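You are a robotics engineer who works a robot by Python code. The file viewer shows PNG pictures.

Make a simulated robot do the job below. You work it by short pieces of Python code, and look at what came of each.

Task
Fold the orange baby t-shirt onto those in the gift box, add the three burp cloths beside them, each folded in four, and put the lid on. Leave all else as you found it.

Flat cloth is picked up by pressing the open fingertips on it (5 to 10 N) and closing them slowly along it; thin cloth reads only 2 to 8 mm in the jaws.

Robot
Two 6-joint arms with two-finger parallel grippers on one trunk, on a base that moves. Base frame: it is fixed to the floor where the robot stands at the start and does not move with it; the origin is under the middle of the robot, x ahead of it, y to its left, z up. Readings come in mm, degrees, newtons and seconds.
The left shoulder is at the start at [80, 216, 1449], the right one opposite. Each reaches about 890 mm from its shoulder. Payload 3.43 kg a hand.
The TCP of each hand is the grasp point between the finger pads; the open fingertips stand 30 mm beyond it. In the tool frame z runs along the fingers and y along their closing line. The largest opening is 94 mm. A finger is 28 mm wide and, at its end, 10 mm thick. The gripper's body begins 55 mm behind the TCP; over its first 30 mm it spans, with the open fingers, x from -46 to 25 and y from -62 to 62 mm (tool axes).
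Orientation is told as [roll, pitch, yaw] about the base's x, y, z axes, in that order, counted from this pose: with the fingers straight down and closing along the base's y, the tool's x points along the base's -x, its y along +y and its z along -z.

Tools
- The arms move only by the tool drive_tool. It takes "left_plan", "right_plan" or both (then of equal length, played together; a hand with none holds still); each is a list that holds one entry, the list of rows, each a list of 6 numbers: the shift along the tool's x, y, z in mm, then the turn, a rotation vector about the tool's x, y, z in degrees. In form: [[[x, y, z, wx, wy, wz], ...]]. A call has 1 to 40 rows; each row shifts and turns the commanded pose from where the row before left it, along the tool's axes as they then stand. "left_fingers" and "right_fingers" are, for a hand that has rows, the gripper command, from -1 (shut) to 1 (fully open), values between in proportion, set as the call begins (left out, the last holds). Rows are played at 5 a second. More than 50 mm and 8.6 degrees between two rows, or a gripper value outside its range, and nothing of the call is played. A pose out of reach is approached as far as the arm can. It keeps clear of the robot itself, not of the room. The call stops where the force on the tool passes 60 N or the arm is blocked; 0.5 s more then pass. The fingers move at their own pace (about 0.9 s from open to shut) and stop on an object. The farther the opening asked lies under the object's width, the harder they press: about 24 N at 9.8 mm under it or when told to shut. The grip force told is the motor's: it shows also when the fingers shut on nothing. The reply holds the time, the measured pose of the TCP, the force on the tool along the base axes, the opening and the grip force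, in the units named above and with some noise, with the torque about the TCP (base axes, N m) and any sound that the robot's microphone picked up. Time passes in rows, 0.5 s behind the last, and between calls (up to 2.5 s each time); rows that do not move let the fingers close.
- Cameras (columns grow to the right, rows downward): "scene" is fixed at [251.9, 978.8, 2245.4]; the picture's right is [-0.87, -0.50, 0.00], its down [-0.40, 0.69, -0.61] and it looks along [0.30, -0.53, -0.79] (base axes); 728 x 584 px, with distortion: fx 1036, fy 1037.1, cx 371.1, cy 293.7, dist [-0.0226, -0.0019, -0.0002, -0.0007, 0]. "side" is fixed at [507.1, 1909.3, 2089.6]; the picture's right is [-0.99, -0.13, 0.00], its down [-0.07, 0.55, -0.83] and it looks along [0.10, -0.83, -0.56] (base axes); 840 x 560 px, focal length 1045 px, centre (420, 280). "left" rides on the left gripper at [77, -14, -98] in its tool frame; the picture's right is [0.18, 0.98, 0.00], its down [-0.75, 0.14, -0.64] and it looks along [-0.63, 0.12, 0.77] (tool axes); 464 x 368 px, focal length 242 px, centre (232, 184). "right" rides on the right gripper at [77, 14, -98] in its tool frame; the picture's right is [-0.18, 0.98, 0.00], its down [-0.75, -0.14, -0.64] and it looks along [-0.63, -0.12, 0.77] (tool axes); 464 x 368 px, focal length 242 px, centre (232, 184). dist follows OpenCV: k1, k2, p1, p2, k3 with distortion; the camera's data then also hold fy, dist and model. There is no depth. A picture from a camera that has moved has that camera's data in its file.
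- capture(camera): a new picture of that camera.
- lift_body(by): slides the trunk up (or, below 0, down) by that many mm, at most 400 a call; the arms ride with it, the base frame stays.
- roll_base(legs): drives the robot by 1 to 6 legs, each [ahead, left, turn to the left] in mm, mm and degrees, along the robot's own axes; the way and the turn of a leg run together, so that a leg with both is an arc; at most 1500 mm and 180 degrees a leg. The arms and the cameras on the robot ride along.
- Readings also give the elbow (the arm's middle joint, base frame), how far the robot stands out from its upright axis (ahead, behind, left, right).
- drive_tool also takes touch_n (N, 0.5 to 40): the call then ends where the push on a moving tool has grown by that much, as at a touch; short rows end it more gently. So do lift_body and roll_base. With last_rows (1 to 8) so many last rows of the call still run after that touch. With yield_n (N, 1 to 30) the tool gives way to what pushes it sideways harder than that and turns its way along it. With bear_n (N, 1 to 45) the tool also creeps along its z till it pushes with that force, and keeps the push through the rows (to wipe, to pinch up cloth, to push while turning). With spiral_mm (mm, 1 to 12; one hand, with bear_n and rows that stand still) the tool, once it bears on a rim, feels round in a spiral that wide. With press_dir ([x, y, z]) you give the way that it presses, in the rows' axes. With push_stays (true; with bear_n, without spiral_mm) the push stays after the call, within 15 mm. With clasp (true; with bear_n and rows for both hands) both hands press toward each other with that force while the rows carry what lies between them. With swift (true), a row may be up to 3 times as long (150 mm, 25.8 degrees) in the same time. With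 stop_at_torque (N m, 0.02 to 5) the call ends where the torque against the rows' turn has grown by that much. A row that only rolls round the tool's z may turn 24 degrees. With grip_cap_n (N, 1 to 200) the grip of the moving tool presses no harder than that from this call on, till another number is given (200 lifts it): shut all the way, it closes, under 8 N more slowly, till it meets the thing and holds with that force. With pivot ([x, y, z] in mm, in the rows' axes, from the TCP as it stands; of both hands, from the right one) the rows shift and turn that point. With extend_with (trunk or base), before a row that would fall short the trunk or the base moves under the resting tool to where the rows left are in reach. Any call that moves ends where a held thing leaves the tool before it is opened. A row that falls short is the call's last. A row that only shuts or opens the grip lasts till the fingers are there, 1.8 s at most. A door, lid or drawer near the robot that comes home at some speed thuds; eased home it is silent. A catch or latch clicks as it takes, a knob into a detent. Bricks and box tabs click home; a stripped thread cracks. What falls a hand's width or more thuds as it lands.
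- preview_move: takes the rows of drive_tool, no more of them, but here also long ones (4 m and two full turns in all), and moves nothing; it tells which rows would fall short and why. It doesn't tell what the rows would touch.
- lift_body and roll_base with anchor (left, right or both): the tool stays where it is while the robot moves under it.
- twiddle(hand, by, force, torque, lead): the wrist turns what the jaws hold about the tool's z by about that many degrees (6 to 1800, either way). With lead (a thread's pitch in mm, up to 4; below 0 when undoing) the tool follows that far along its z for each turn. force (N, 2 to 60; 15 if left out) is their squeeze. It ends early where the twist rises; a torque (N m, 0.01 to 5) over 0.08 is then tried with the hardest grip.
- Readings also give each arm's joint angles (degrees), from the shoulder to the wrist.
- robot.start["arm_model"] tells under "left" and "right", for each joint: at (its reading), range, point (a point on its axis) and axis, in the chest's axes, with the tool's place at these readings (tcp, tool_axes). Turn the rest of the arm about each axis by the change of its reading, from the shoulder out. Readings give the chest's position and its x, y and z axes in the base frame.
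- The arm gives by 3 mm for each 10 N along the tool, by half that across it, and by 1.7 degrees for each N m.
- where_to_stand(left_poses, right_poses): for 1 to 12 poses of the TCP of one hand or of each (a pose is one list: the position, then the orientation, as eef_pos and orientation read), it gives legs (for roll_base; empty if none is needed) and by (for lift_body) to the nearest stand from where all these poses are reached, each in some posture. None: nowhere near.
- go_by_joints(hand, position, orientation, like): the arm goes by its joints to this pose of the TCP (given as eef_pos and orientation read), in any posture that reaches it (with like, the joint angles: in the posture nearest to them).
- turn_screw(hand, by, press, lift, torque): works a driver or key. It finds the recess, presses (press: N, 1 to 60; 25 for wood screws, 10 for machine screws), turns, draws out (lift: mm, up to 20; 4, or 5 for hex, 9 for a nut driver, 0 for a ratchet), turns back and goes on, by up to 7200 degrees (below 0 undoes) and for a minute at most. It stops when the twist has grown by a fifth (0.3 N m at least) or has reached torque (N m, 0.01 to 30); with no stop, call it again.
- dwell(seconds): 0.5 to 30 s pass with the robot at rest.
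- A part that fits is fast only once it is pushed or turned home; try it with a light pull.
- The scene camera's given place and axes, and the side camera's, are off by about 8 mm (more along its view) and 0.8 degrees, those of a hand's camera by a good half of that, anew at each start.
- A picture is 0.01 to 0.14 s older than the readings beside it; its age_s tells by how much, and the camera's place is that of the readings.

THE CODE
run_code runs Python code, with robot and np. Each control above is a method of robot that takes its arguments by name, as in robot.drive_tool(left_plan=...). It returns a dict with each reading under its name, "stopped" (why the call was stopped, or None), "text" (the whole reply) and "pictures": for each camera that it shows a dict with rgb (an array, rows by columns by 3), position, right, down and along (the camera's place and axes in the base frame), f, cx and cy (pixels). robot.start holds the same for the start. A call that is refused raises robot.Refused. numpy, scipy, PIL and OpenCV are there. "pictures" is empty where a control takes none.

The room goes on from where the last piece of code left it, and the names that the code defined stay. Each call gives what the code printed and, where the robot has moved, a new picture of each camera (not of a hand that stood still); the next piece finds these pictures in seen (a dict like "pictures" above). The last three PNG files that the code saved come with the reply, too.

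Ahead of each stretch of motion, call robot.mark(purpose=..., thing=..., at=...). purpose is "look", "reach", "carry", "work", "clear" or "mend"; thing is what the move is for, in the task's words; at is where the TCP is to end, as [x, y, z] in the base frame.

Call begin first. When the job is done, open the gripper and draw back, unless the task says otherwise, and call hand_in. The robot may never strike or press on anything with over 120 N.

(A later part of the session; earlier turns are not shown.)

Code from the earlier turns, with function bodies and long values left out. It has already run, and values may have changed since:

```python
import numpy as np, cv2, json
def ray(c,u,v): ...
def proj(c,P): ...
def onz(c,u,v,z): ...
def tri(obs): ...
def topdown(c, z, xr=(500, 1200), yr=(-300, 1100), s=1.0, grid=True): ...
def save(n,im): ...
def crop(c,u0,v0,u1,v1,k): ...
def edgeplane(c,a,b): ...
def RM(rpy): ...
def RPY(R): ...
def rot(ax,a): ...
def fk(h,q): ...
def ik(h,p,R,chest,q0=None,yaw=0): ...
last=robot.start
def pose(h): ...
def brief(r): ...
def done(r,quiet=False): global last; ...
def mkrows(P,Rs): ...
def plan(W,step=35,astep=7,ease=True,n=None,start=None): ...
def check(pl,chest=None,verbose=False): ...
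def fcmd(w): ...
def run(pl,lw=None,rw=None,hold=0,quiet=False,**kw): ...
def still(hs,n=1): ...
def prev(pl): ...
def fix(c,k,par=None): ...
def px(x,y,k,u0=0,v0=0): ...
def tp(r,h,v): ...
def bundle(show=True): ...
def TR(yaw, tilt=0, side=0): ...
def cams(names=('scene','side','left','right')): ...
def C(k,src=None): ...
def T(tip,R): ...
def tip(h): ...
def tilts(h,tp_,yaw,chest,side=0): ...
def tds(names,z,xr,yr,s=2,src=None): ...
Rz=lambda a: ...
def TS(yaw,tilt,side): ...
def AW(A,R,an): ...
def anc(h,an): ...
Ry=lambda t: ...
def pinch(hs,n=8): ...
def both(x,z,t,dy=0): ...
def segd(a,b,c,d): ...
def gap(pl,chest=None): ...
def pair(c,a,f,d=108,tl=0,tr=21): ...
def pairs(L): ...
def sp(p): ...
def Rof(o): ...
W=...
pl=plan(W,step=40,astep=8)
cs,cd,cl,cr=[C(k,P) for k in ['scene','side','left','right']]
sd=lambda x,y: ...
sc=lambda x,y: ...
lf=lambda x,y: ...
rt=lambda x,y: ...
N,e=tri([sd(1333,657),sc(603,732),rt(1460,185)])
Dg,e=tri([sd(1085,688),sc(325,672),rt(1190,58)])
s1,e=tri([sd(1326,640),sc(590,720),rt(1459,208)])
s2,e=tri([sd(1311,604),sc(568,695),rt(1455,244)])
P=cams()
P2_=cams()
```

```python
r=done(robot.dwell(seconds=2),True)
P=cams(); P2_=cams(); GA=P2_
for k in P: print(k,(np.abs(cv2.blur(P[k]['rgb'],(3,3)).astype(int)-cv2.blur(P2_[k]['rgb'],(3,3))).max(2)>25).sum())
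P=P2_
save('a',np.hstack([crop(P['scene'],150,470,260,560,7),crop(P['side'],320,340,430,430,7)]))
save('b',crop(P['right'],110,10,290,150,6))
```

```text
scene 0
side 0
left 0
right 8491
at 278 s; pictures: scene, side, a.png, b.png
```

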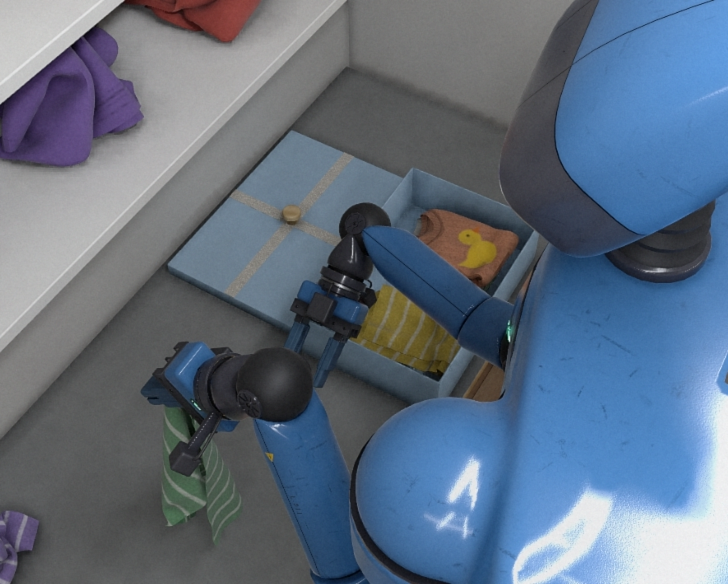

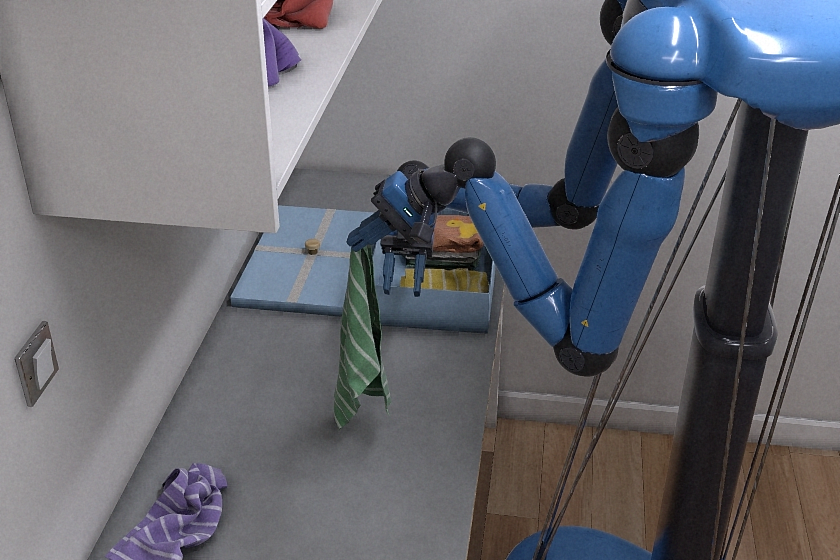

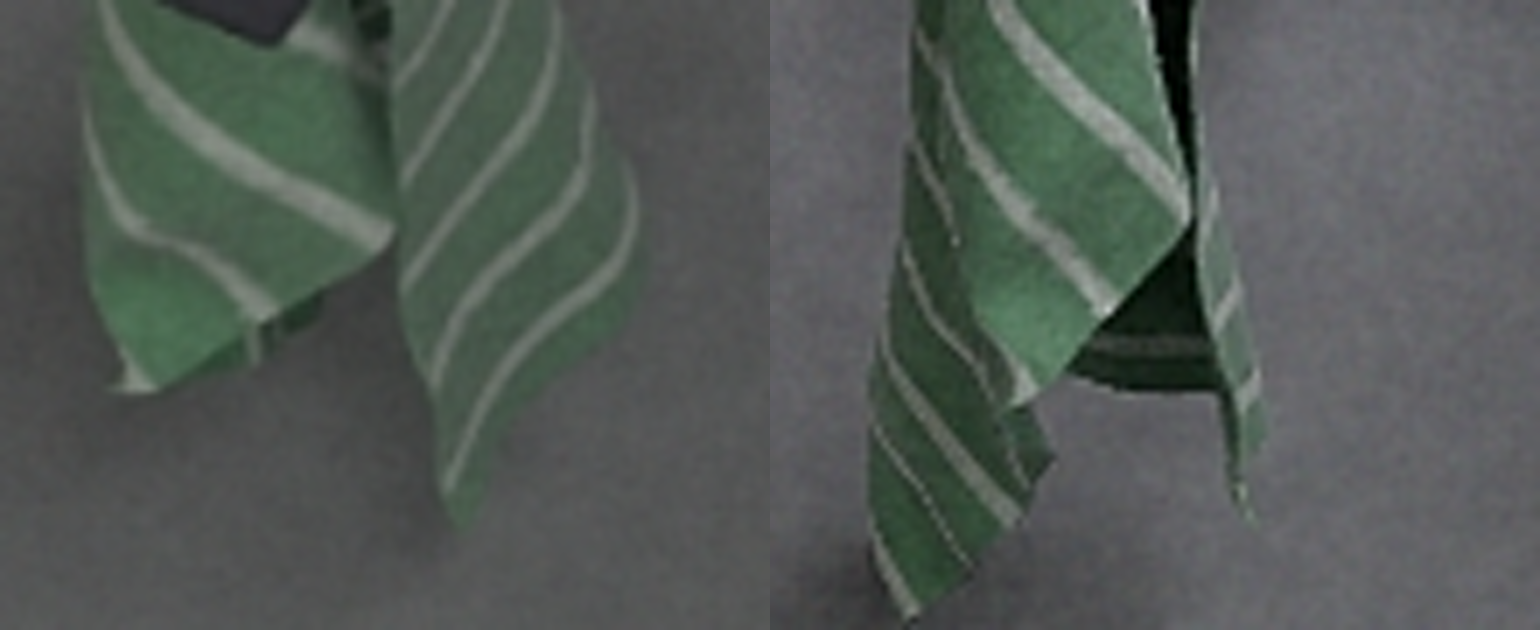

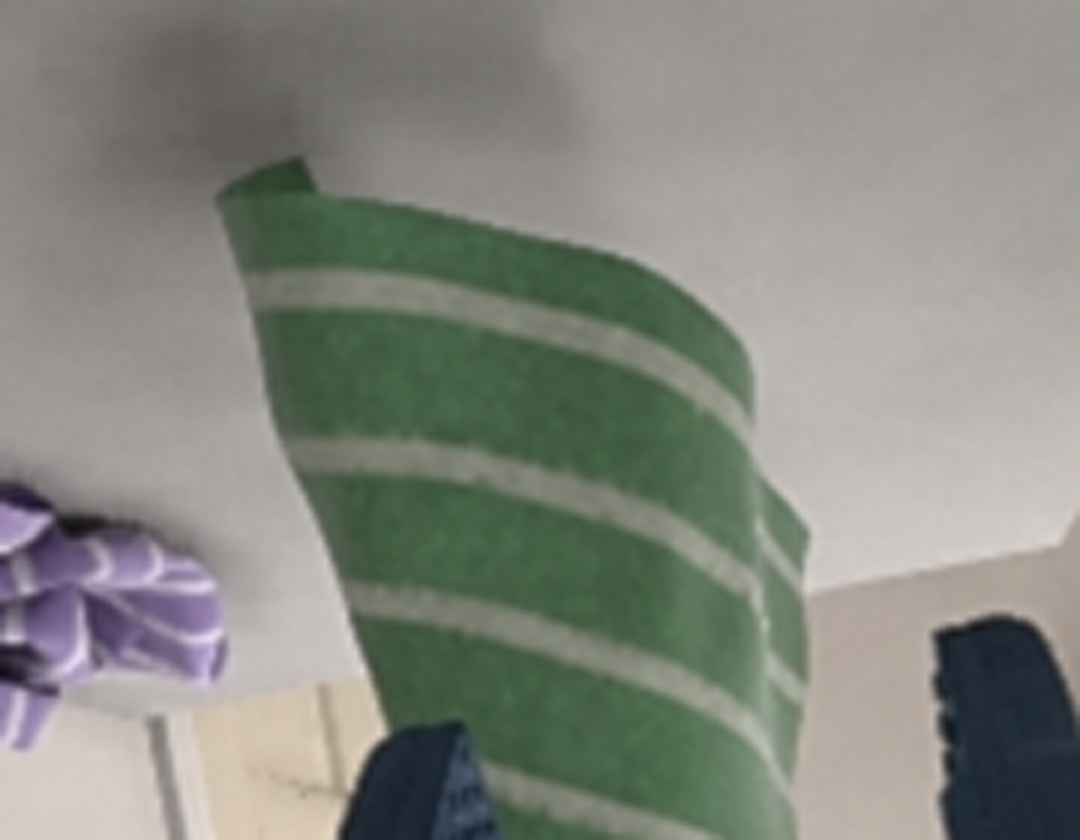

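```python
cs,cd,cl,cr=[C(k,P) for k in ['scene','side','left','right']]
sd=lambda x,y:(cd,*px(x-770,y,7,320,340)); sc=lambda x,y:(cs,*px(x,y,7,150,470)); rt=lambda x,y:(cr,*px(x,y,6,110,10))
N,e=tri([sd(1255,523),sc(465,530),rt(808,535)]); print('neighbour',N,e,np.linalg.norm(N-tip('left')))
Dg,e=tri([sd(905,625),rt(302,157)]); print('diag',Dg,e,np.linalg.norm(Dg-tip('left')))
print('s1',tri([sd(1241,487),sc(447,490),rt(803,590)]))
print('s2',tri([sc(433,392),rt(800,697)]))
for u in [(505,420),(560,375),(620,335),(645,280)]:
    o,d=ray(*sc(*u)); print(u,[ (o+d*(z-o[2])/d[2]).round() for z in (885,895,905)])
for u in [(752,370),(700,310),(620,257),(470,218),(320,195),(218,200)]:
    o,d=ray(*rt(*u)); print(u,[ (o+d*(y-o[1])/d[1]).round() for y in (450,470,490,510)])
```

```text
neighbour [719.8 564.3 899.6] [1.4, 1.8, 3.2] 332.99267575308414
diag [820.7 511.6 808.3] [2.1, 2.1] 423.04858749668557
s1 (array([723.1, 564.2, 912.5]), [2.3, 2.2, 3.6])
s2 (array([728.2, 556.3, 941.5]), [3.1, 3.1])
(505, 420) [array([729., 536., 885.]), array([726., 539., 895.]), array([722., 543., 905.])]
(560, 375) [array([725., 523., 885.]), array([722., 526., 895.]), array([718., 529., 905.])]
(620, 335) [array([720., 509., 885.]), array([716., 513., 895.]), array([713., 516., 905.])]
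(645, 280) [array([722., 497., 885.]), array([719., 500., 895.]), array([715., 504., 905.])]
(752, 370) [array([726., 450., 898.]), array([727., 470., 891.]), array([728., 490., 884.]), array([729., 510., 877.])]
(700, 310) [array([734., 450., 886.]), array([735., 470., 878.]), array([737., 490., 870.]), array([738., 510., 861.])]
(620, 257) [array([747., 450., 874.]), array([749., 470., 865.]), array([752., 490., 856.]), array([754., 510., 847.])]
(470, 218) [array([774., 450., 861.]), array([778., 470., 851.]), array([782., 490., 841.]), array([786., 510., 831.])]
(320, 195) [array([801., 450., 851.]), array([807., 470., 840.]), array([813., 490., 830.]), array([820., 510., 819.])]
(218, 200) [array([821., 450., 848.]), array([828., 470., 837.]), array([836., 490., 826.]), array([844., 510., 815.])]
at 278 s; pictures: none, as the robot has not moved
```

```python
ch=np.array(last['chest position'])
for phi,tp,az in [(45,(815,430),-40),(60,(800,470),-25),(75,(780,510),-10),(60,(810,520),-25)]:
    Nn=np.r_[tp,1228]+Rz(phi)@(N-tip('left'))
    Rr=Rz(az)@TR(0,62)
    W={'left':[T((*tp,1228),Rz(phi)@TR(-90,50))],'right':[T(Nn,Rr)]}
    pl=plan(W); print(phi,tp,Nn.round()); check(pl); gap(pl)
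```

```text
45 (815, 430) [763. 405. 900.]
left rows 21 max err 1.2 at 21 lowest elbow [ 405.7  643.  1139.8] q min [ -48.    3.    0.   96.  -58. -115.  -74.] max [-28.  32.   0. 142. -21. -98. -30.]
right rows 21 max err 0.0 at 9 lowest elbow [ 347.1  240.  1135.3] q min [ -50.  -19.    0.   60.  -64. -105.  -97.] max [ 16.  10.   0. 102.  55. -23. 107.]
gap fore-fore 152 fore-hand 194 hand-hand 304
60 (800, 470) [756. 432. 900.]
left rows 18 max err 42.3 at 18 lowest elbow [ 405.7  643.  1139.8] q min [ -45.    3.    0.   95.  -62. -115.  -74.] max [-28.  30.   0. 142. -21. -98. -22.]
right rows 18 max err 0.0 at 2 lowest elbow [ 354.2  236.6 1135.2] q min [ -53.  -19.    0.   69.  -66. -105.  -97.] max [ 16.   5.   0. 101.  55. -22. 100.]
gap fore-fore 169 fore-hand 192 hand-hand 312
75 (780, 510) [747. 462. 900.]
left rows 16 max err 85.8 at 16 lowest elbow [ 405.7  643.  1139.8] q min [ -42.    3.    0.   95.  -64. -115.  -74.] max [-28.  27.   0. 142. -21. -98. -15.]
right rows 16 max err 0.0 at 8 lowest elbow [ 353.3  238.6 1135.2] q min [ -54.  -18.    0.   75.  -67. -105.  -97.] max [ 16.   5.   0. 100.  56. -20.  94.]
gap fore-fore 183 fore-hand 191 hand-hand 318
60 (810, 520) [766. 482. 900.]
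left rows 18 max err 30.2 at 18 lowest elbow [ 405.7  643.  1139.8] q min [ -40.    3.    0.  101.  -61. -115.  -74.] max [-28.  27.   0. 142. -21. -98. -27.]
right rows 18 max err 0.0 at 2 lowest elbow [ 358.3  237.7 1135.2] q min [ -56.  -17.    0.   58.  -66. -105.  -97.] max [ 16.  12.   0. 100.  55. -23. 104.]
gap fore-fore 143 fore-hand 181 hand-hand 312
at 278 s; pictures: none, as the robot has not moved
```

```python
Rl=lambda s: Rz(35*s)@TR(-90+18*s,50+3*s)
W={'left':[T((792,517,1228),Rl(.4)),T((810,484,1228),Rl(.85)),T((815,472,1228),Rl(1))],
   'right':[T((680,350,975),Rz(48)@TR(0,58)),T((645,440,962),Rz(0)@TR(0,60)),T((682,510,948),Rz(-38)@TR(0,62))]}
pl=plan(W,step=35,astep=7.5); check(pl); gap(pl); prev(pl)
```

```text
left rows 19 max err 0.0 at 12 lowest elbow [ 405.7  643.  1139.8] q min [ -45.    3.    0.  110.  -56. -108.  -74.] max [-28.  23.   0. 142. -21. -98. -23.]
right rows 19 max err 0.0 at 1 lowest elbow [ 347.   241.  1135.3] q min [ -71.  -34.    0.   64.  -61. -105.  -97.] max [ 18.  15.   0. 115.  56. -24. 108.]
gap fore-fore 84 fore-hand 108 hand-hand 327
right hand would fall short: row 13, 14, 15, 16, 17, 18, 19 (row 13: the arm would meet the robot's body; short by 15.0 mm and 6.0 degrees; no clear posture reaches the last pose from here; it does with the base -71.0 mm ahead and 71.0 to the left; with extend_with the robot looks for a place from which the rows are in reach)
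at 278 s; pictures: scene, side
```

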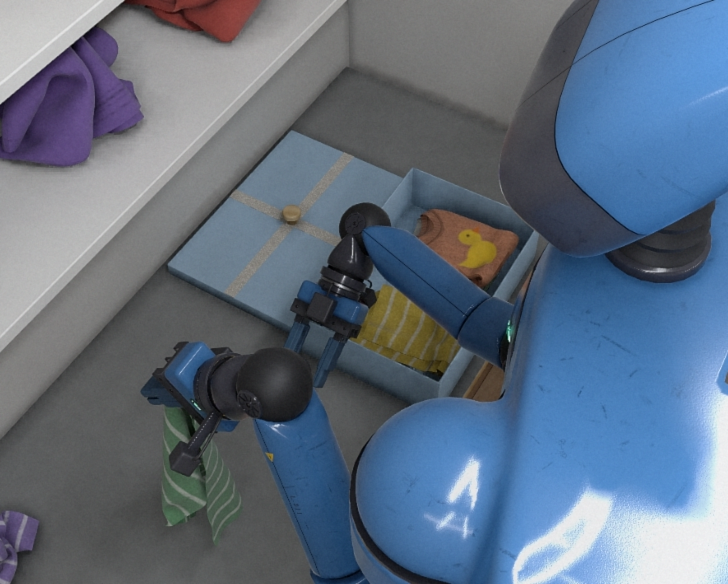

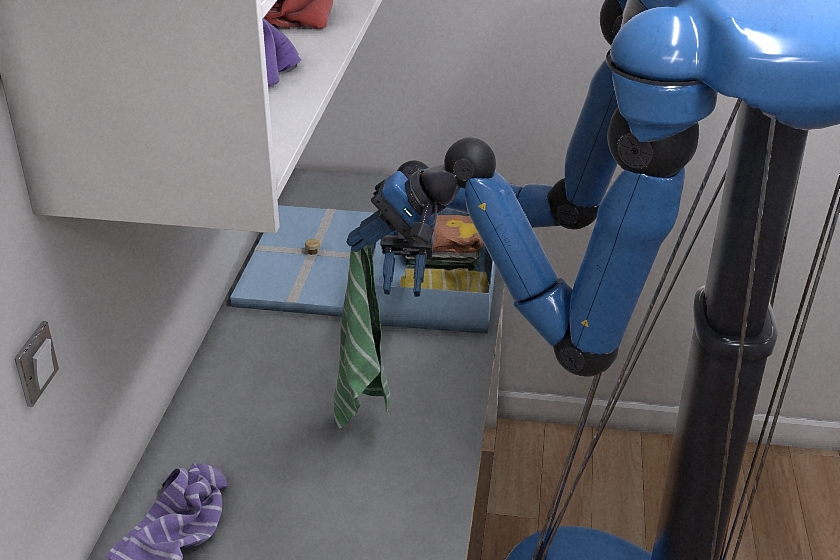

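```python
for tp,rz,yw,tl in [((880,440),50,-65,62),((870,450),55,-65,66),((860,470),60,-70,70),((850,480),65,-75,74)]:
    Rl=lambda s: Rz(rz*s)@TR(-90+(90+yw)*s,50+(tl-50)*s)
    p0=tip('left'); p1=np.r_[tp,1228.]
    ex=-Rl(1)[:,0]; phi=np.degrees(np.arctan2(ex[1],ex[0]))+90
    Nn=p1+Rz(phi)@(N-p0); az=phi-90+3
    Rr=Rz(az)@TR(0,62); pre=Nn-75*Rr[:,2]
    W={'left':[T(p0+(p1-p0)*.5,Rl(.5)),T(p1,Rl(1))],'right':[T((720,365,965),Rz(35)@TR(0,58)),T(pre,Rr)]}
    pl=plan(W,step=35,astep=7.5); print(tp,'phi',round(phi),'exit',ex.round(2),'N',Nn.round(),'wrist',(p1-235*Rl(1)[:,2]).round()); check(pl); gap(pl); prev(pl)
```

```text
(880, 440) phi 62 exit [ 0.8 -0.4  0.4] N [837. 400. 900.] wrist [ 747.  281. 1338.]
left rows 17 max err 0.0 at 17 lowest elbow [ 405.7  643.  1139.8] q min [ -45.    3.    0.   78.  -66. -106.  -74.] max [-28.  37.   0. 142. -21. -97.   4.]
right rows 17 max err 0.0 at 8 lowest elbow [ 355.1  238.3 1135.2] q min [ -50.  -25.    0.   77.  -64. -105.  -97.] max [ 17.   5.   0. 109.  56. -24.  92.]
gap fore-fore 167 fore-hand 176 hand-hand 309
every row is in reach
(870, 450) phi 66 exit [ 0.8 -0.4  0.4] N [830. 408. 900.] wrist [ 747.  274. 1324.]
left rows 17 max err 0.0 at 1 lowest elbow [ 405.7  643.  1139.8] q min [ -45.    3.    0.   75.  -71. -108.  -74.] max [-28.  37.   0. 142. -21. -97.   7.]
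right rows 17 max err 0.0 at 14 lowest elbow [ 357.7  237.6 1135.2] q min [ -51.  -25.    0.   79.  -64. -105.  -97.] max [ 17.   5.   0. 109.  56. -24.  91.]
gap fore-fore 170 fore-hand 175 hand-hand 302
every row is in reach
(860, 470) phi 67 exit [ 0.9 -0.4  0.3] N [821. 427. 900.] wrist [ 750.  279. 1308.]
left rows 17 max err 0.0 at 1 lowest elbow [ 405.7  643.  1139.8] q min [ -45.    3.    0.   74.  -75. -110.  -74.] max [-28.  37.   0. 142. -21. -97.   4.]
right rows 17 max err 0.0 at 14 lowest elbow [ 359.5  237.  1135.2] q min [ -53.  -25.    0.   79.  -64. -105.  -97.] max [ 17.   5.   0. 109.  56. -24.  91.]
gap fore-fore 165 fore-hand 168 hand-hand 292
every row is in reach
(850, 480) phi 69 exit [ 0.9 -0.3  0.2] N [812. 436. 900.] wrist [ 755.  275. 1293.]
left rows 16 max err 0.0 at 16 lowest elbow [ 405.7  643.  1139.8] q min [ -46.    3.    0.   71.  -80. -113.  -74.] max [-28.  37.   0. 142. -21. -96.   2.]
right rows 16 max err 0.0 at 13 lowest elbow [ 357.4  237.6 1135.2] q min [ -55.  -25.    0.   80.  -64. -105.  -97.] max [ 17.   5.   0. 109.  56. -23.  91.]
gap fore-fore 165 fore-hand 167 hand-hand 282
every row is in reach
at 278 s; pictures: scene, side
```

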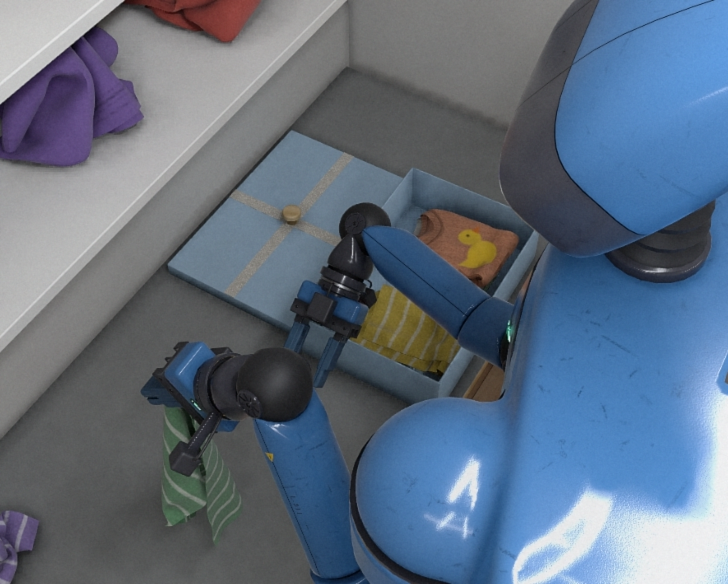

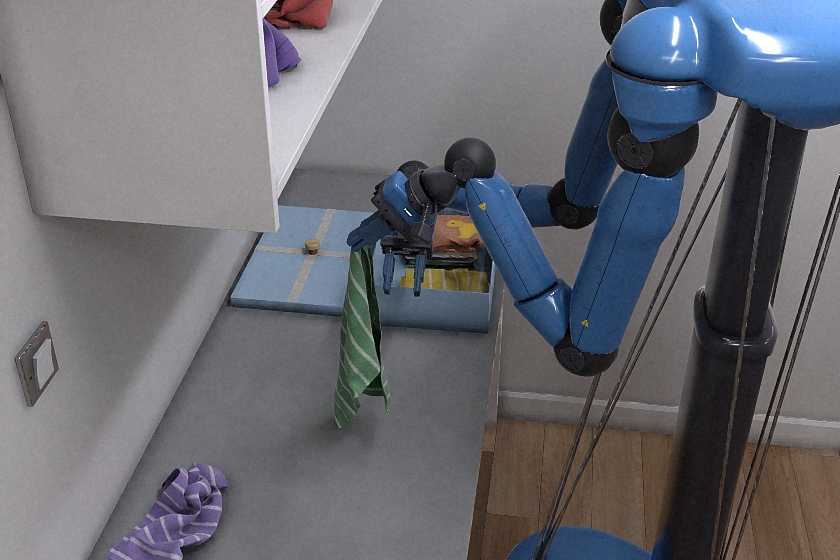

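```python
tp,rz,yw,tl=((862,465),58,-70,68)
Rl=lambda s: Rz(rz*s)@TR(-90+(90+yw)*s,50+(tl-50)*s)
p0=tip('left'); p1=np.r_[tp,1228.]
Rr=Rz(-20)@TR(0,62); pre=np.array([823,423,900.])-80*Rr[:,2]
W={'left':[T(p0+(p1-p0)*.5,Rl(.5)),T(p1,Rl(1))],'right':[T((720,365,965),Rz(35)@TR(0,58)),T(pre,Rr)]}
pl=plan(W,step=35,astep=7.5); check(pl); gap(pl)
robot.mark(purpose='reach',thing='green burp cloth',at=list(map(float,W['right'][-1][0].round())))
r=run(pl)
r=done(robot.dwell(seconds=2.5),True)
P=cams(); GB=P
save('a',np.hstack([crop(P['scene'],60,280,340,584,3),crop(P['side'],250,180,480,484,3)]))
save('b',crop(P['right'],60,0,400,260,4))
```

```text
left rows 17 max err 0.0 at 1 lowest elbow [ 405.7  643.  1139.8] q min [ -45.    3.    0.   76.  -73. -109.  -74.] max [-28.  36.   0. 142. -21. -97.   3.]
right rows 17 max err 0.0 at 14 lowest elbow [ 359.5  237.  1135.2] q min [ -53.  -25.    0.   80.  -64. -105.  -97.] max [ 17.   5.   0. 109.  56. -24.  91.]
gap fore-fore 164 fore-hand 167 hand-hand 297
t 282.5 stopped None chest [ 274.8  453.5 1499.4]
  left [ 846.7  440.7 1239.9] [ 66.9 -18.8 -24.4] F [0.3 0.2 0.5] w 2.1 g 24.1 q [ -45.   36.    0.   76.  -74. -109.    3.]
  right [730.9 456.9 951.4] [  0.3 -62.2 -20.1] F [ 1.1 -3.5 -0.7] w 45.1 g 0.0 q [-54.   0.   0.  80. -64. -71.  91.]
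   left joints allow a turn about the tool's z of: [170.0, -170.0] | right joints allow a turn about the tool's z of: [80.0, -260.0]
at 285 s; pictures: scene, right, left, side, a.png, b.png
```

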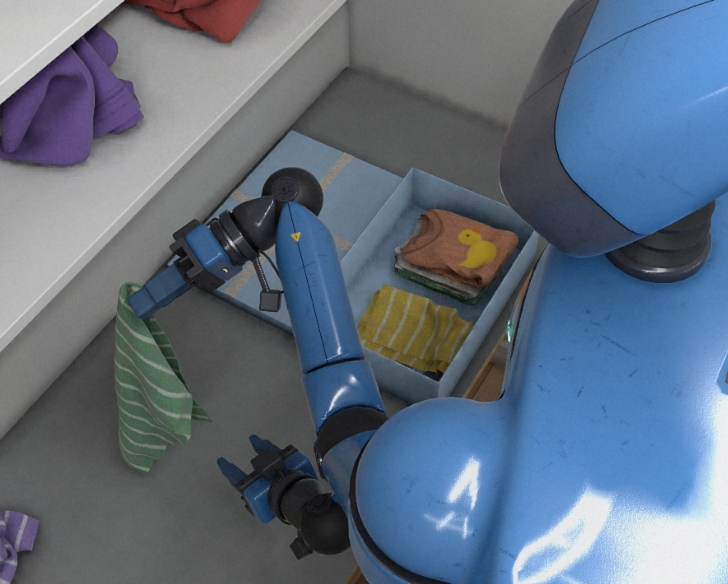

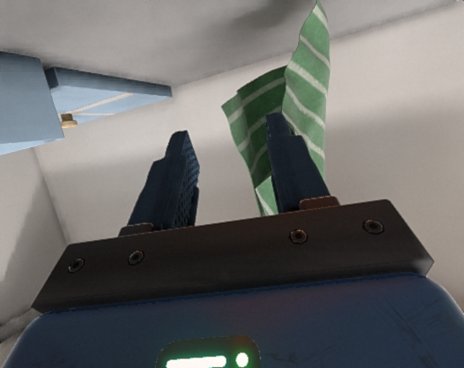

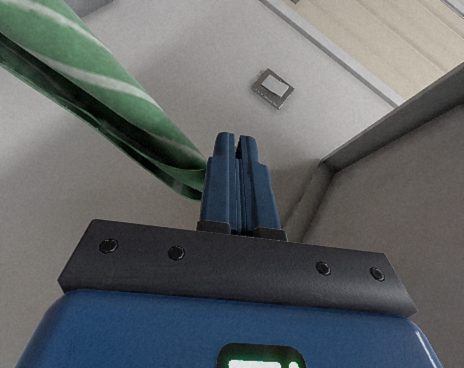

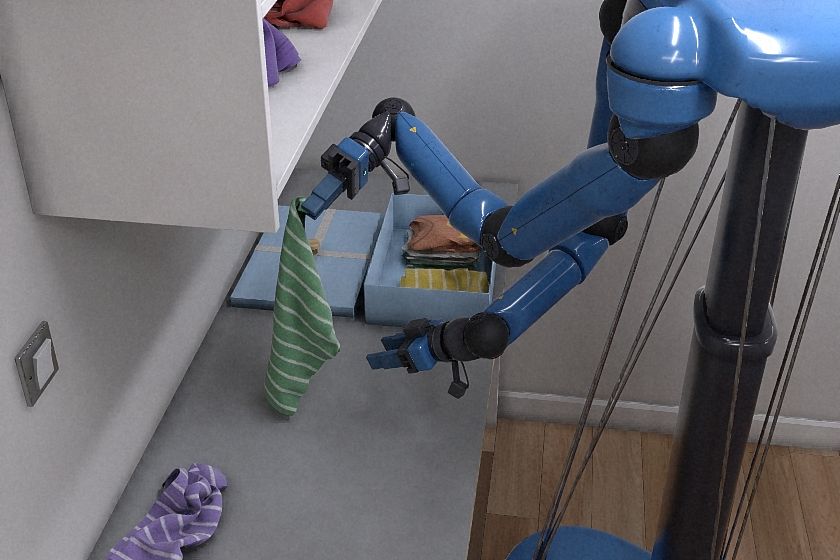

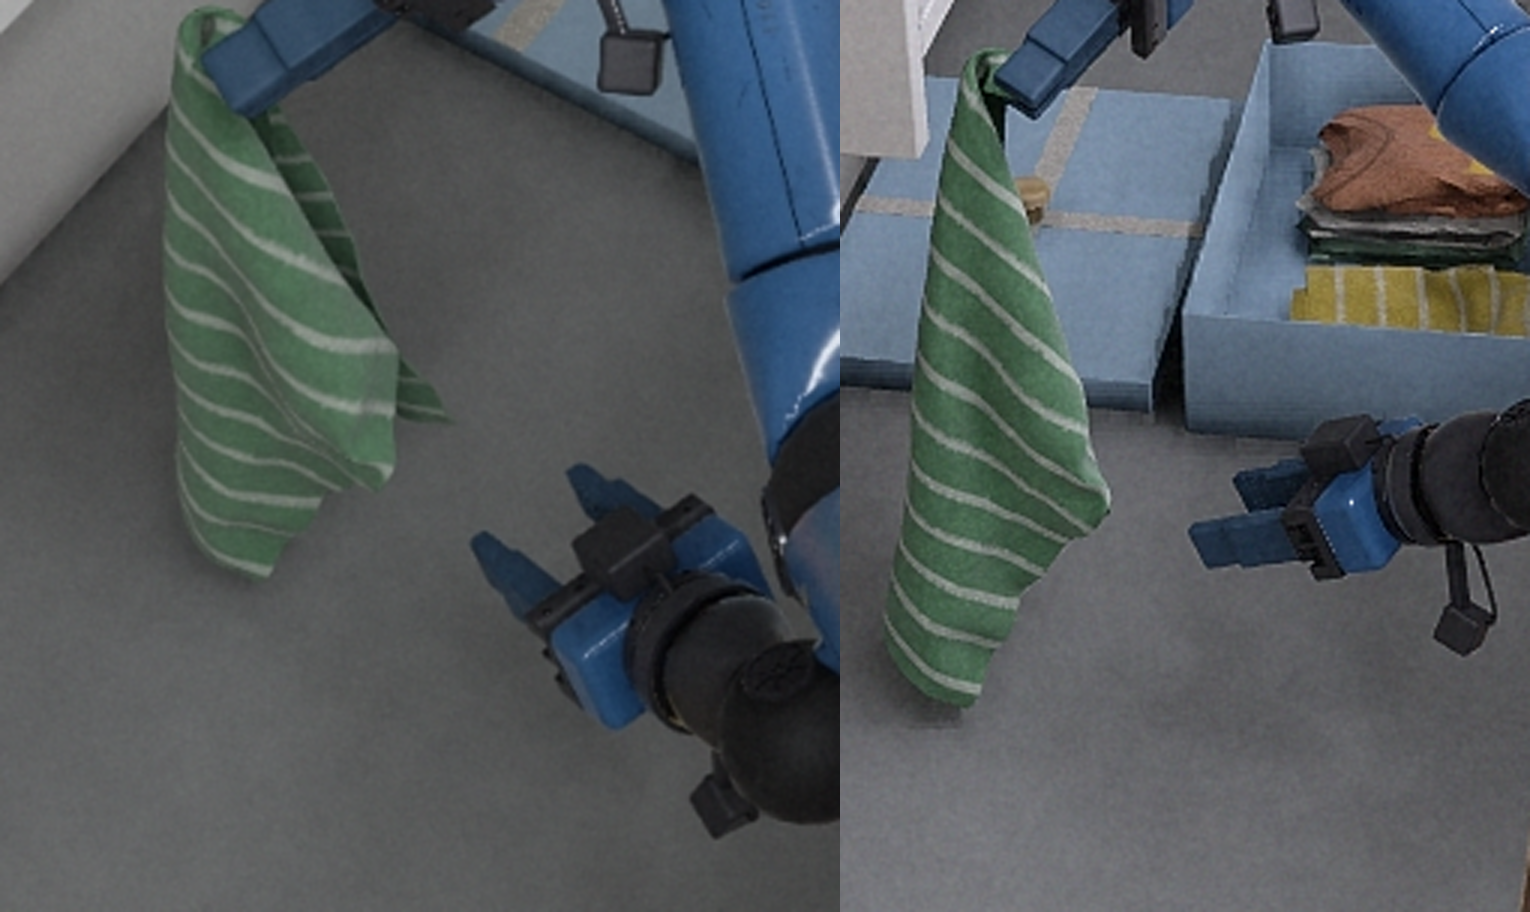

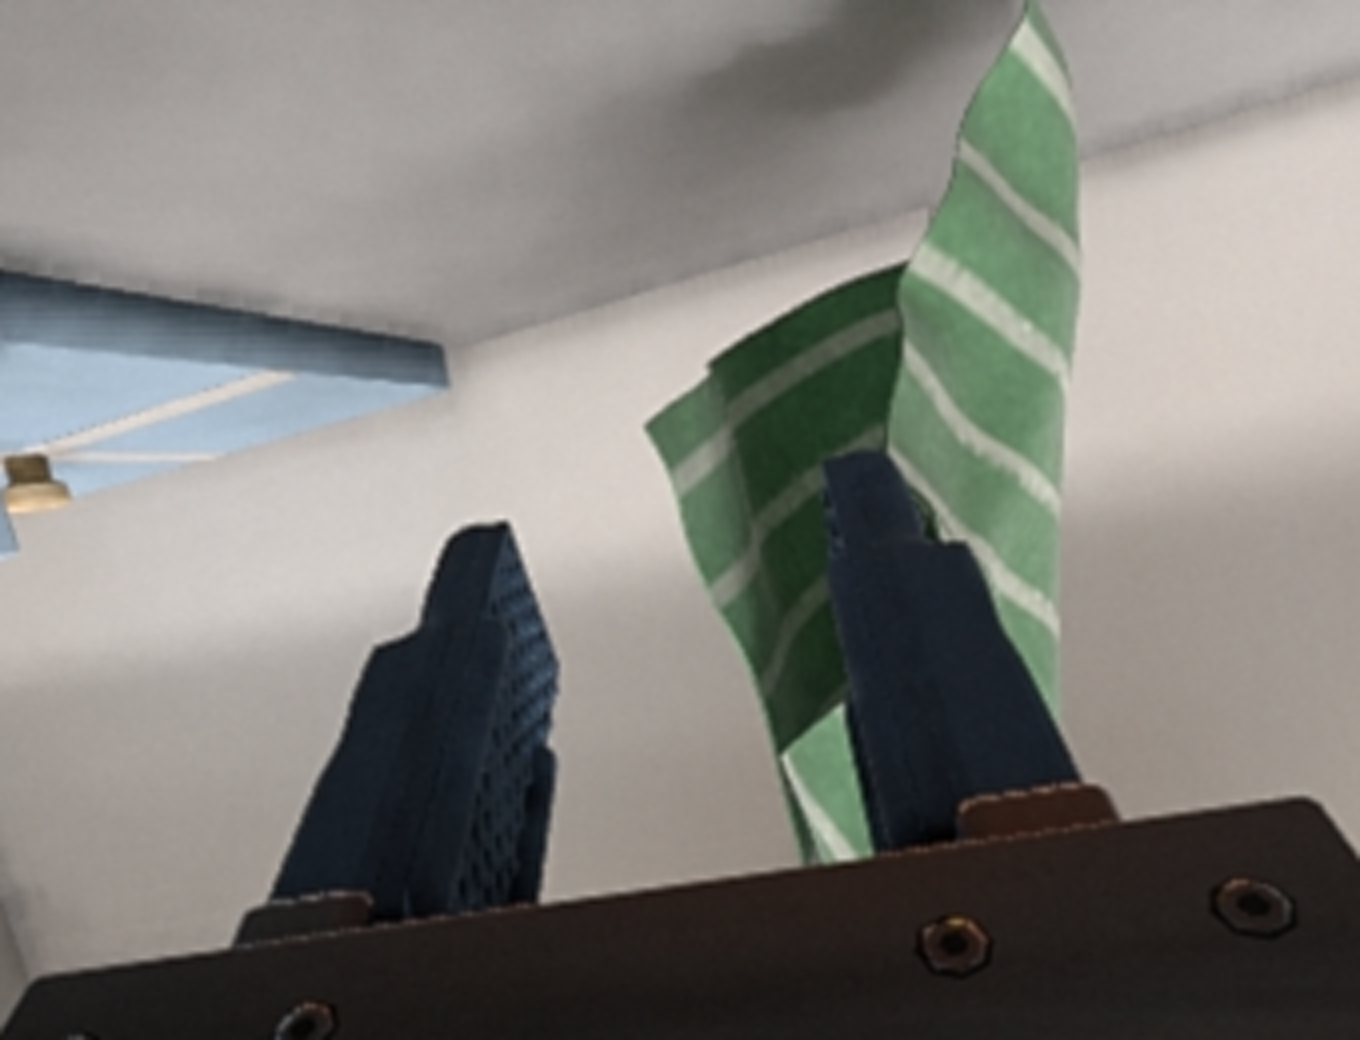

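```python
P=cams(); GB=P
save('a',np.hstack([crop(P['scene'],170,380,230,440,12),crop(P['right'],210,75,270,135,12)]))
cs,cd,cl,cr=[C(k,P) for k in ['scene','side','left','right']]
print(tri([(cs,*px(455,422,3,60,280)),(cr,*px(645,428,4,60,0))]))
```

```text
(array([833.8, 407.7, 907.2]), [0.2, 0.2])
at 286 s; pictures: a.png
```

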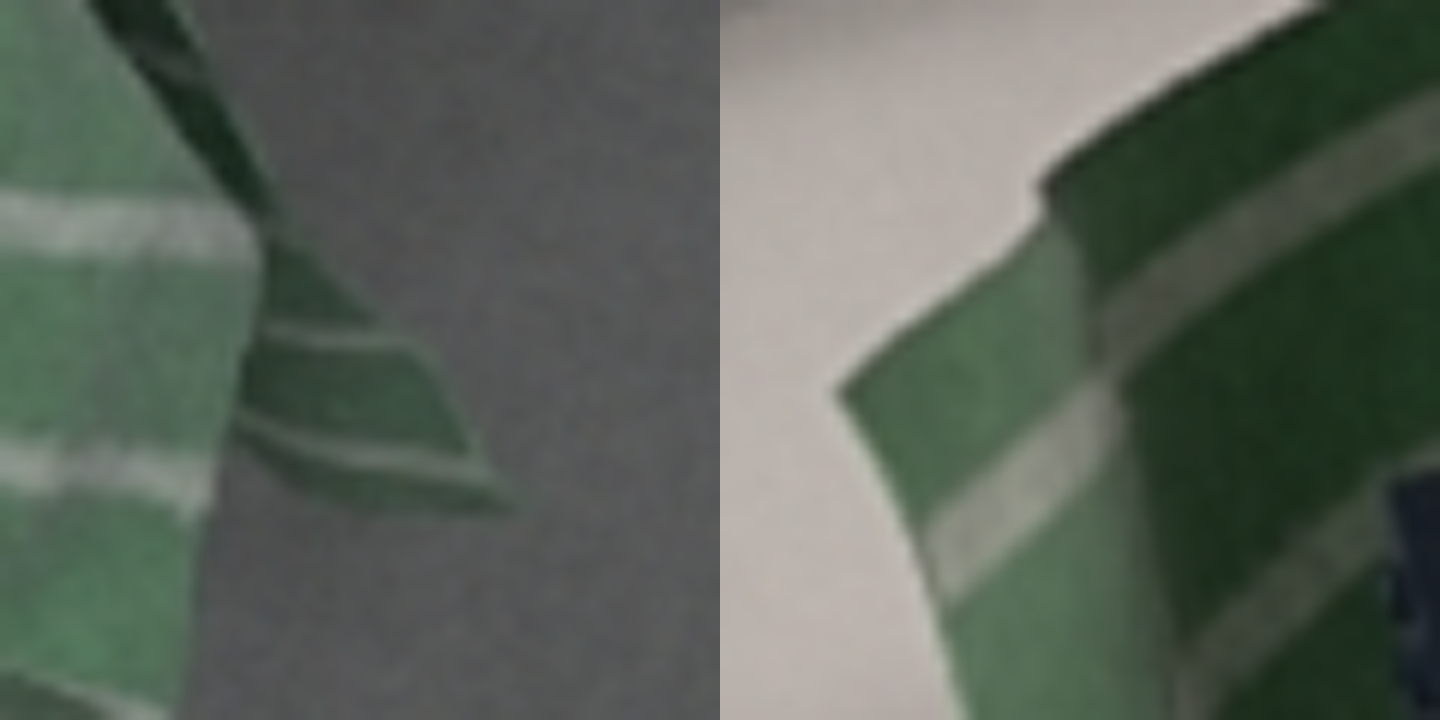

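```python
sc=lambda x,y:(cs,*px(x,y,12,170,380)); rt=lambda x,y:(cr,*px(x-720,y,12,210,75))
N,e=tri([sc(520,512),rt(835,393)]); print(N,e)
s1,e=tri([sc(490,470),rt(930,560)]); print(s1,e)
s2,e=tri([sc(420,342),(cr,*px(718,605,4,60,0))]); print(s2,e)
for u in [(400,514),(360,512),(330,508),(290,480)]:
    k,e=tri([sc(*u),rt(1045,212)]); print(k,e)
for u in [(290,480),(230,430)]:
  for w in [(1045,190),(1100,135),(1200,70)]: print(u,w,tri([sc(*u),rt(*w)]))
print(tip('right'))
```

```text
[829.4 408.8 907.8] [0.5, 0.5]
[830.4 412.6 921.6] [0.6, 0.6]
[835.4 416.1 951. ] [1.9, 1.9]
[848.1 416.1 896.6] [3.9, 3.9]
[852.7 416.1 895.5] [2.1, 2.1]
[856.3 415.9 894.7] [0.9, 0.9]
[863.4 413.8 893.4] [0.1, 0.1]
(290, 480) (1045, 190) (array([864.3, 413.4, 891.6]), [0.5, 0.5])
(290, 480) (1100, 135) (array([866.2, 415.3, 888.7]), [3.5, 3.5])
(290, 480) (1200, 70) (array([867.6, 419.6, 886.7]), [8.4, 8.4])
(230, 430) (1045, 190) (array([875.8, 409.6, 889.5]), [0.3, 0.3])
(230, 430) (1100, 135) (array([877.8, 411.5, 886.4]), [2.9, 2.9])
(230, 430) (1200, 70) (array([879.4, 416. , 884.3]), [8.0, 8.0])
[756.4 448.  937.9]
at 286 s; pictures: none, as the robot has not moved
```

```python
Rr=Rz(5)@TR(0,68); tg=np.array([847,415,912.])
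W={'right':[T(tg-48*Rr[:,2],Rz(0)@TR(0,67)),T(tg,Rr)]}
pl=plan(W,step=22); check(pl); gap(pl)
robot.mark(purpose='reach',thing='green burp cloth',at=list(map(float,W['right'][-1][0].round())))
r=run(pl,rw=36)
P=cams(['scene','side','right'])
save('a',np.hstack([crop(P['scene'],150,370,260,480,7),crop(P['right'],170,60,280,170,7)]))
```

```text
right rows 7 max err 0.0 at 0 lowest elbow [ 356.6  239.3 1135.2] q min [-54.  -8.   0.  73. -77. -71.  82.] max [-30.   0.   0.  85. -64. -24.  91.]
gap fore-fore 165 fore-hand 185 hand-hand 313
t 287.9 stopped None chest [ 275.   453.6 1499.3]
  left [ 846.9  440.8 1240.1] [ 66.9 -18.8 -24.4] F [0.6 1.1 0. ] w 2.1 g 24.0 q [ -45.   36.    0.   76.  -74. -109.    3.]
  right [818.5 411.7 923. ] [ -0.2 -67.9   4.9] F [-0.5 -1.3 -2.1] w 36.1 g 0.1 q [-30.  -2.   0.  73. -77. -24.  86.]
   right joints allow a turn about the tool's z of: [80.0, -260.0]
at 288 s; pictures: scene, right, side, a.png
```

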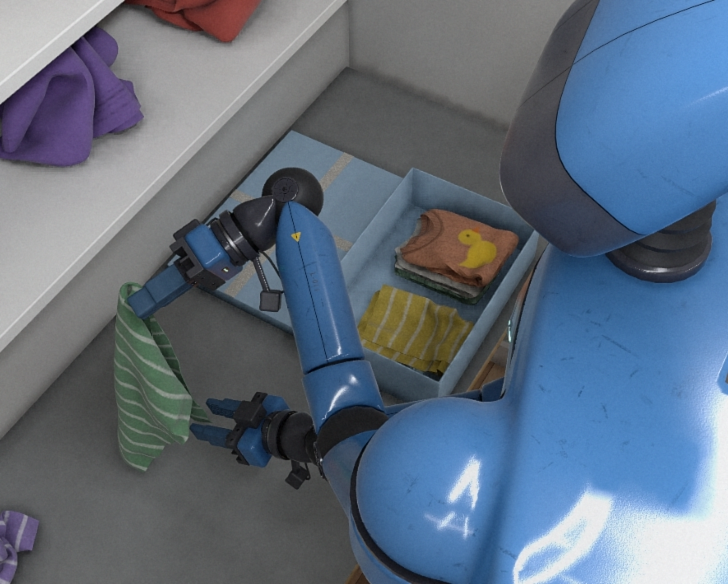

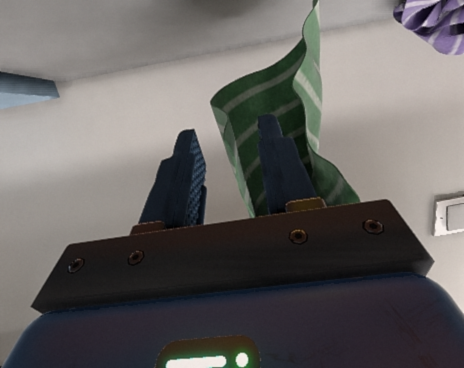

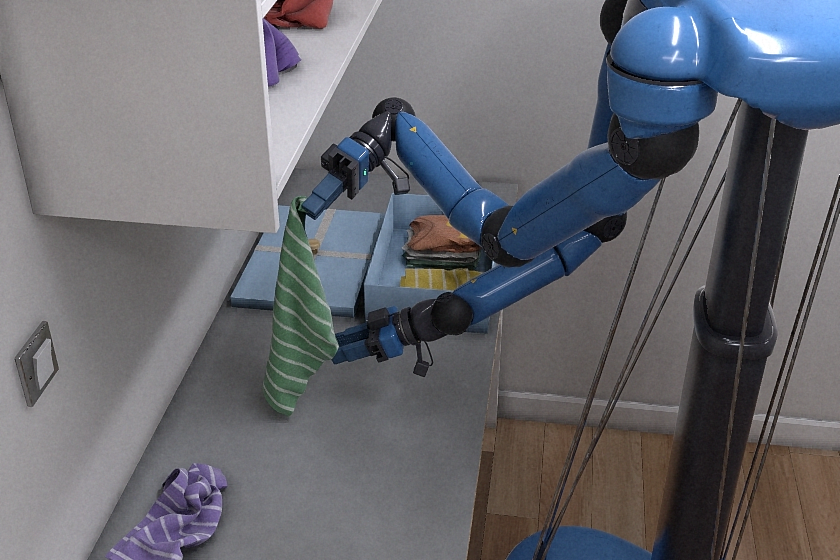

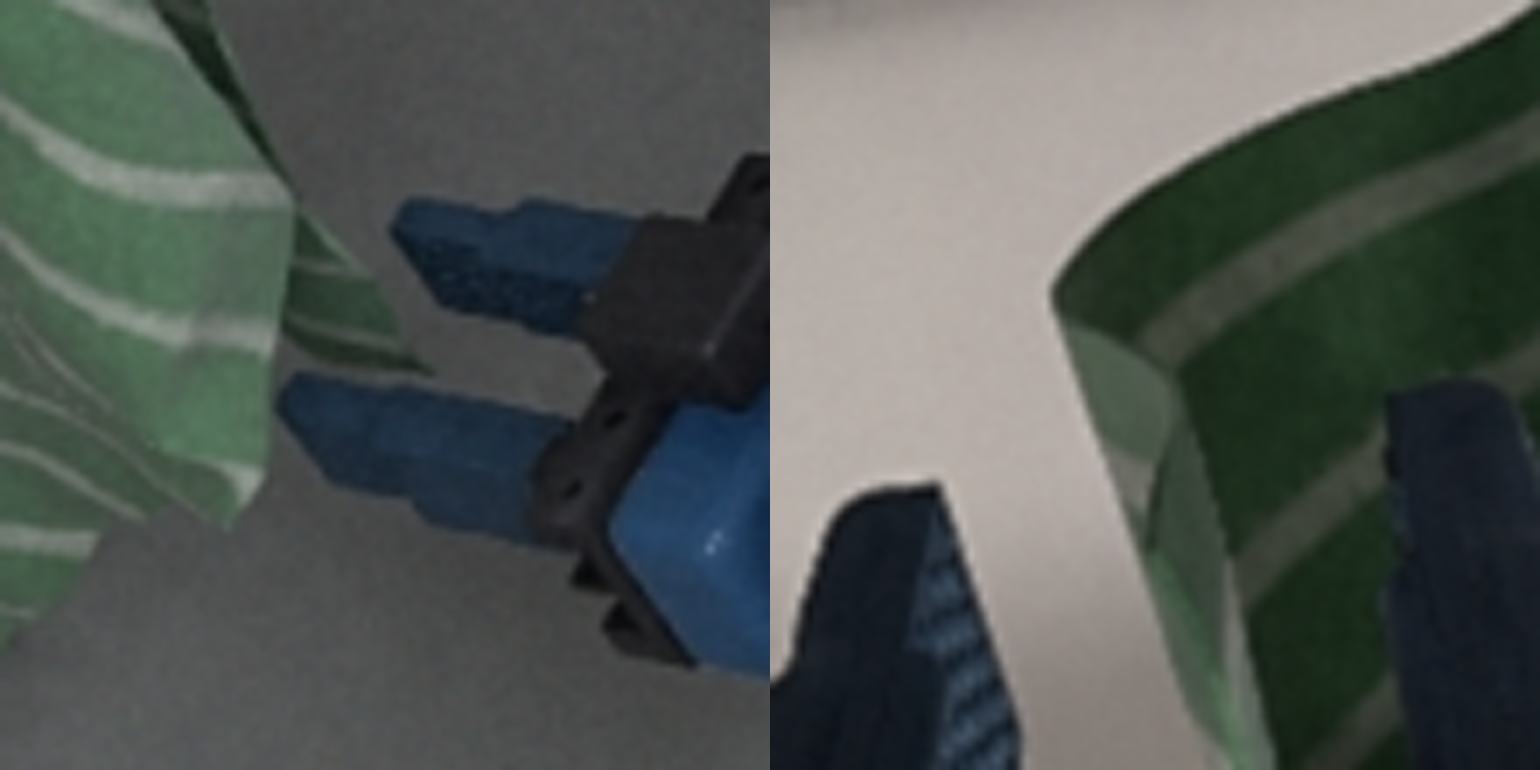

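```python
P=cams(['scene','side','right']); cs,cr=C('scene',P),C('right',P)
save('a',np.hstack([crop(P['scene'],185,395,235,445,15),crop(P['right'],200,90,250,140,15)[:750]]))
p,R=pose('right'); 
for w in [(1150,545),(1160,410),(1175,390),(1230,560),(1245,620)]:
    q,e=tri([(cs,*px(435,375,7,150,370)),(cr,*px(w[0]-770,w[1],7,170,60))]); print(w,q,e,'tool',(R.T@(q-p)).round(1))
```

```text
(1150, 545) [830.6 411.2 906.7] [0.3, 0.3] tool [10.6 -1.4 17.3]
(1160, 410) [833.9 411.  898.2] [3.3, 3.3] tool [17.3 -2.  23.5]
(1175, 390) [834.1 411.6 897.3] [4.2, 4.2] tool [18.  -1.4 24.1]
(1230, 560) [829.1 415.  909.6] [2.6, 2.6] tool [ 8.3  2.4 15.1]
(1245, 620) [827.4 416.  913.9] [1.9, 1.9] tool [ 5.   3.6 12. ]
at 288 s; pictures: a.png
```

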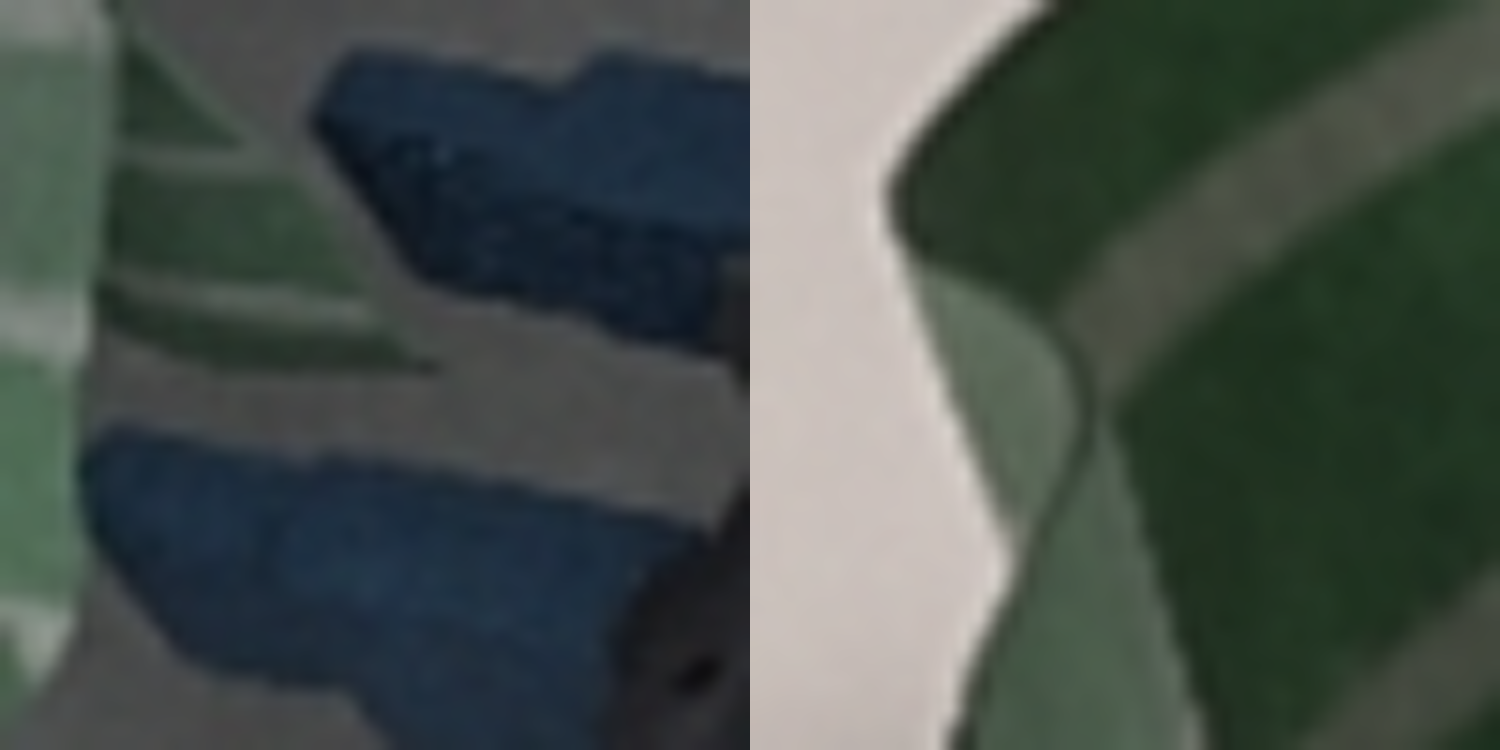

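```python
r=run({'right':([[0,0,4.,0,0,0],[0]*6,[0]*6],None,None)},quiet=True)
r=run(still(['right'],2),rw=0,grip_cap_n=200)
W={'left':[T((838,500,1200),Rz(36)@TR(-77,54)),T((792,552,1142),Rz(14)@TR(-85,35,15)),T((745,590,1085),TR(-90,20,22))],
   'right':[T((828,362,942),Rz(35)@TR(0,52)),T((788,303,1010),TR(68,24,18)),T((745,275,1085),TR(90,20,0))]}
pl=plan(W,step=35,astep=7.5); check(pl); gap(pl); prev(pl)
d=np.linalg.norm((pl['left'][1]+30*pl['left'][2][:,:,2])-(pl['right'][1]+30*pl['right'][2][:,:,2]),axis=1); print(d.round())
P=cams(['scene','right'])
save('a',np.hstack([crop(P['scene'],150,370,260,480,7),crop(P['right'],170,60,280,170,7)]))
```

```text
t 290.4 stopped None chest [ 275.3  453.6 1499.3]
  left [ 847.1  440.8 1240. ] [ 66.9 -18.8 -24.4] F [0.7 1.1 0. ] w 2.1 g 23.9 q [ -45.   36.    0.   76.  -74. -109.    3.]
  right [822.4 412.2 921.2] [ -0.2 -67.8   4.9] F [-1.7 -2.4 -2.5] w 1.9 g 23.5 q [-30.  -1.   0.  72. -78. -24.  86.]
   right joints allow a turn about the tool's z of: [80.0, -260.0]
left rows 16 max err 0.0 at 16 lowest elbow [ 413.6  638.5 1141.4] q min [ -45.    5.    0.   76.  -74. -112.  -81.] max [ -28.   36.    0.  120.  -30. -102.    3.]
right rows 16 max err 0.0 at 1 lowest elbow [ 355.5  238.1 1135.2] q min [ -30.   -6.    0.   72.  -78. -109.  -84.] max [  1.   0.   0. 128.  35. -13.  87.]
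gap fore-fore 227 fore-hand 232 hand-hand 232
every row is in reach
[323. 321. 316. 309. 302. 295. 290. 284. 281. 279. 280. 283. 287. 294. 302. 310. 315.]
at 291 s; pictures: scene, right, side, a.png
```

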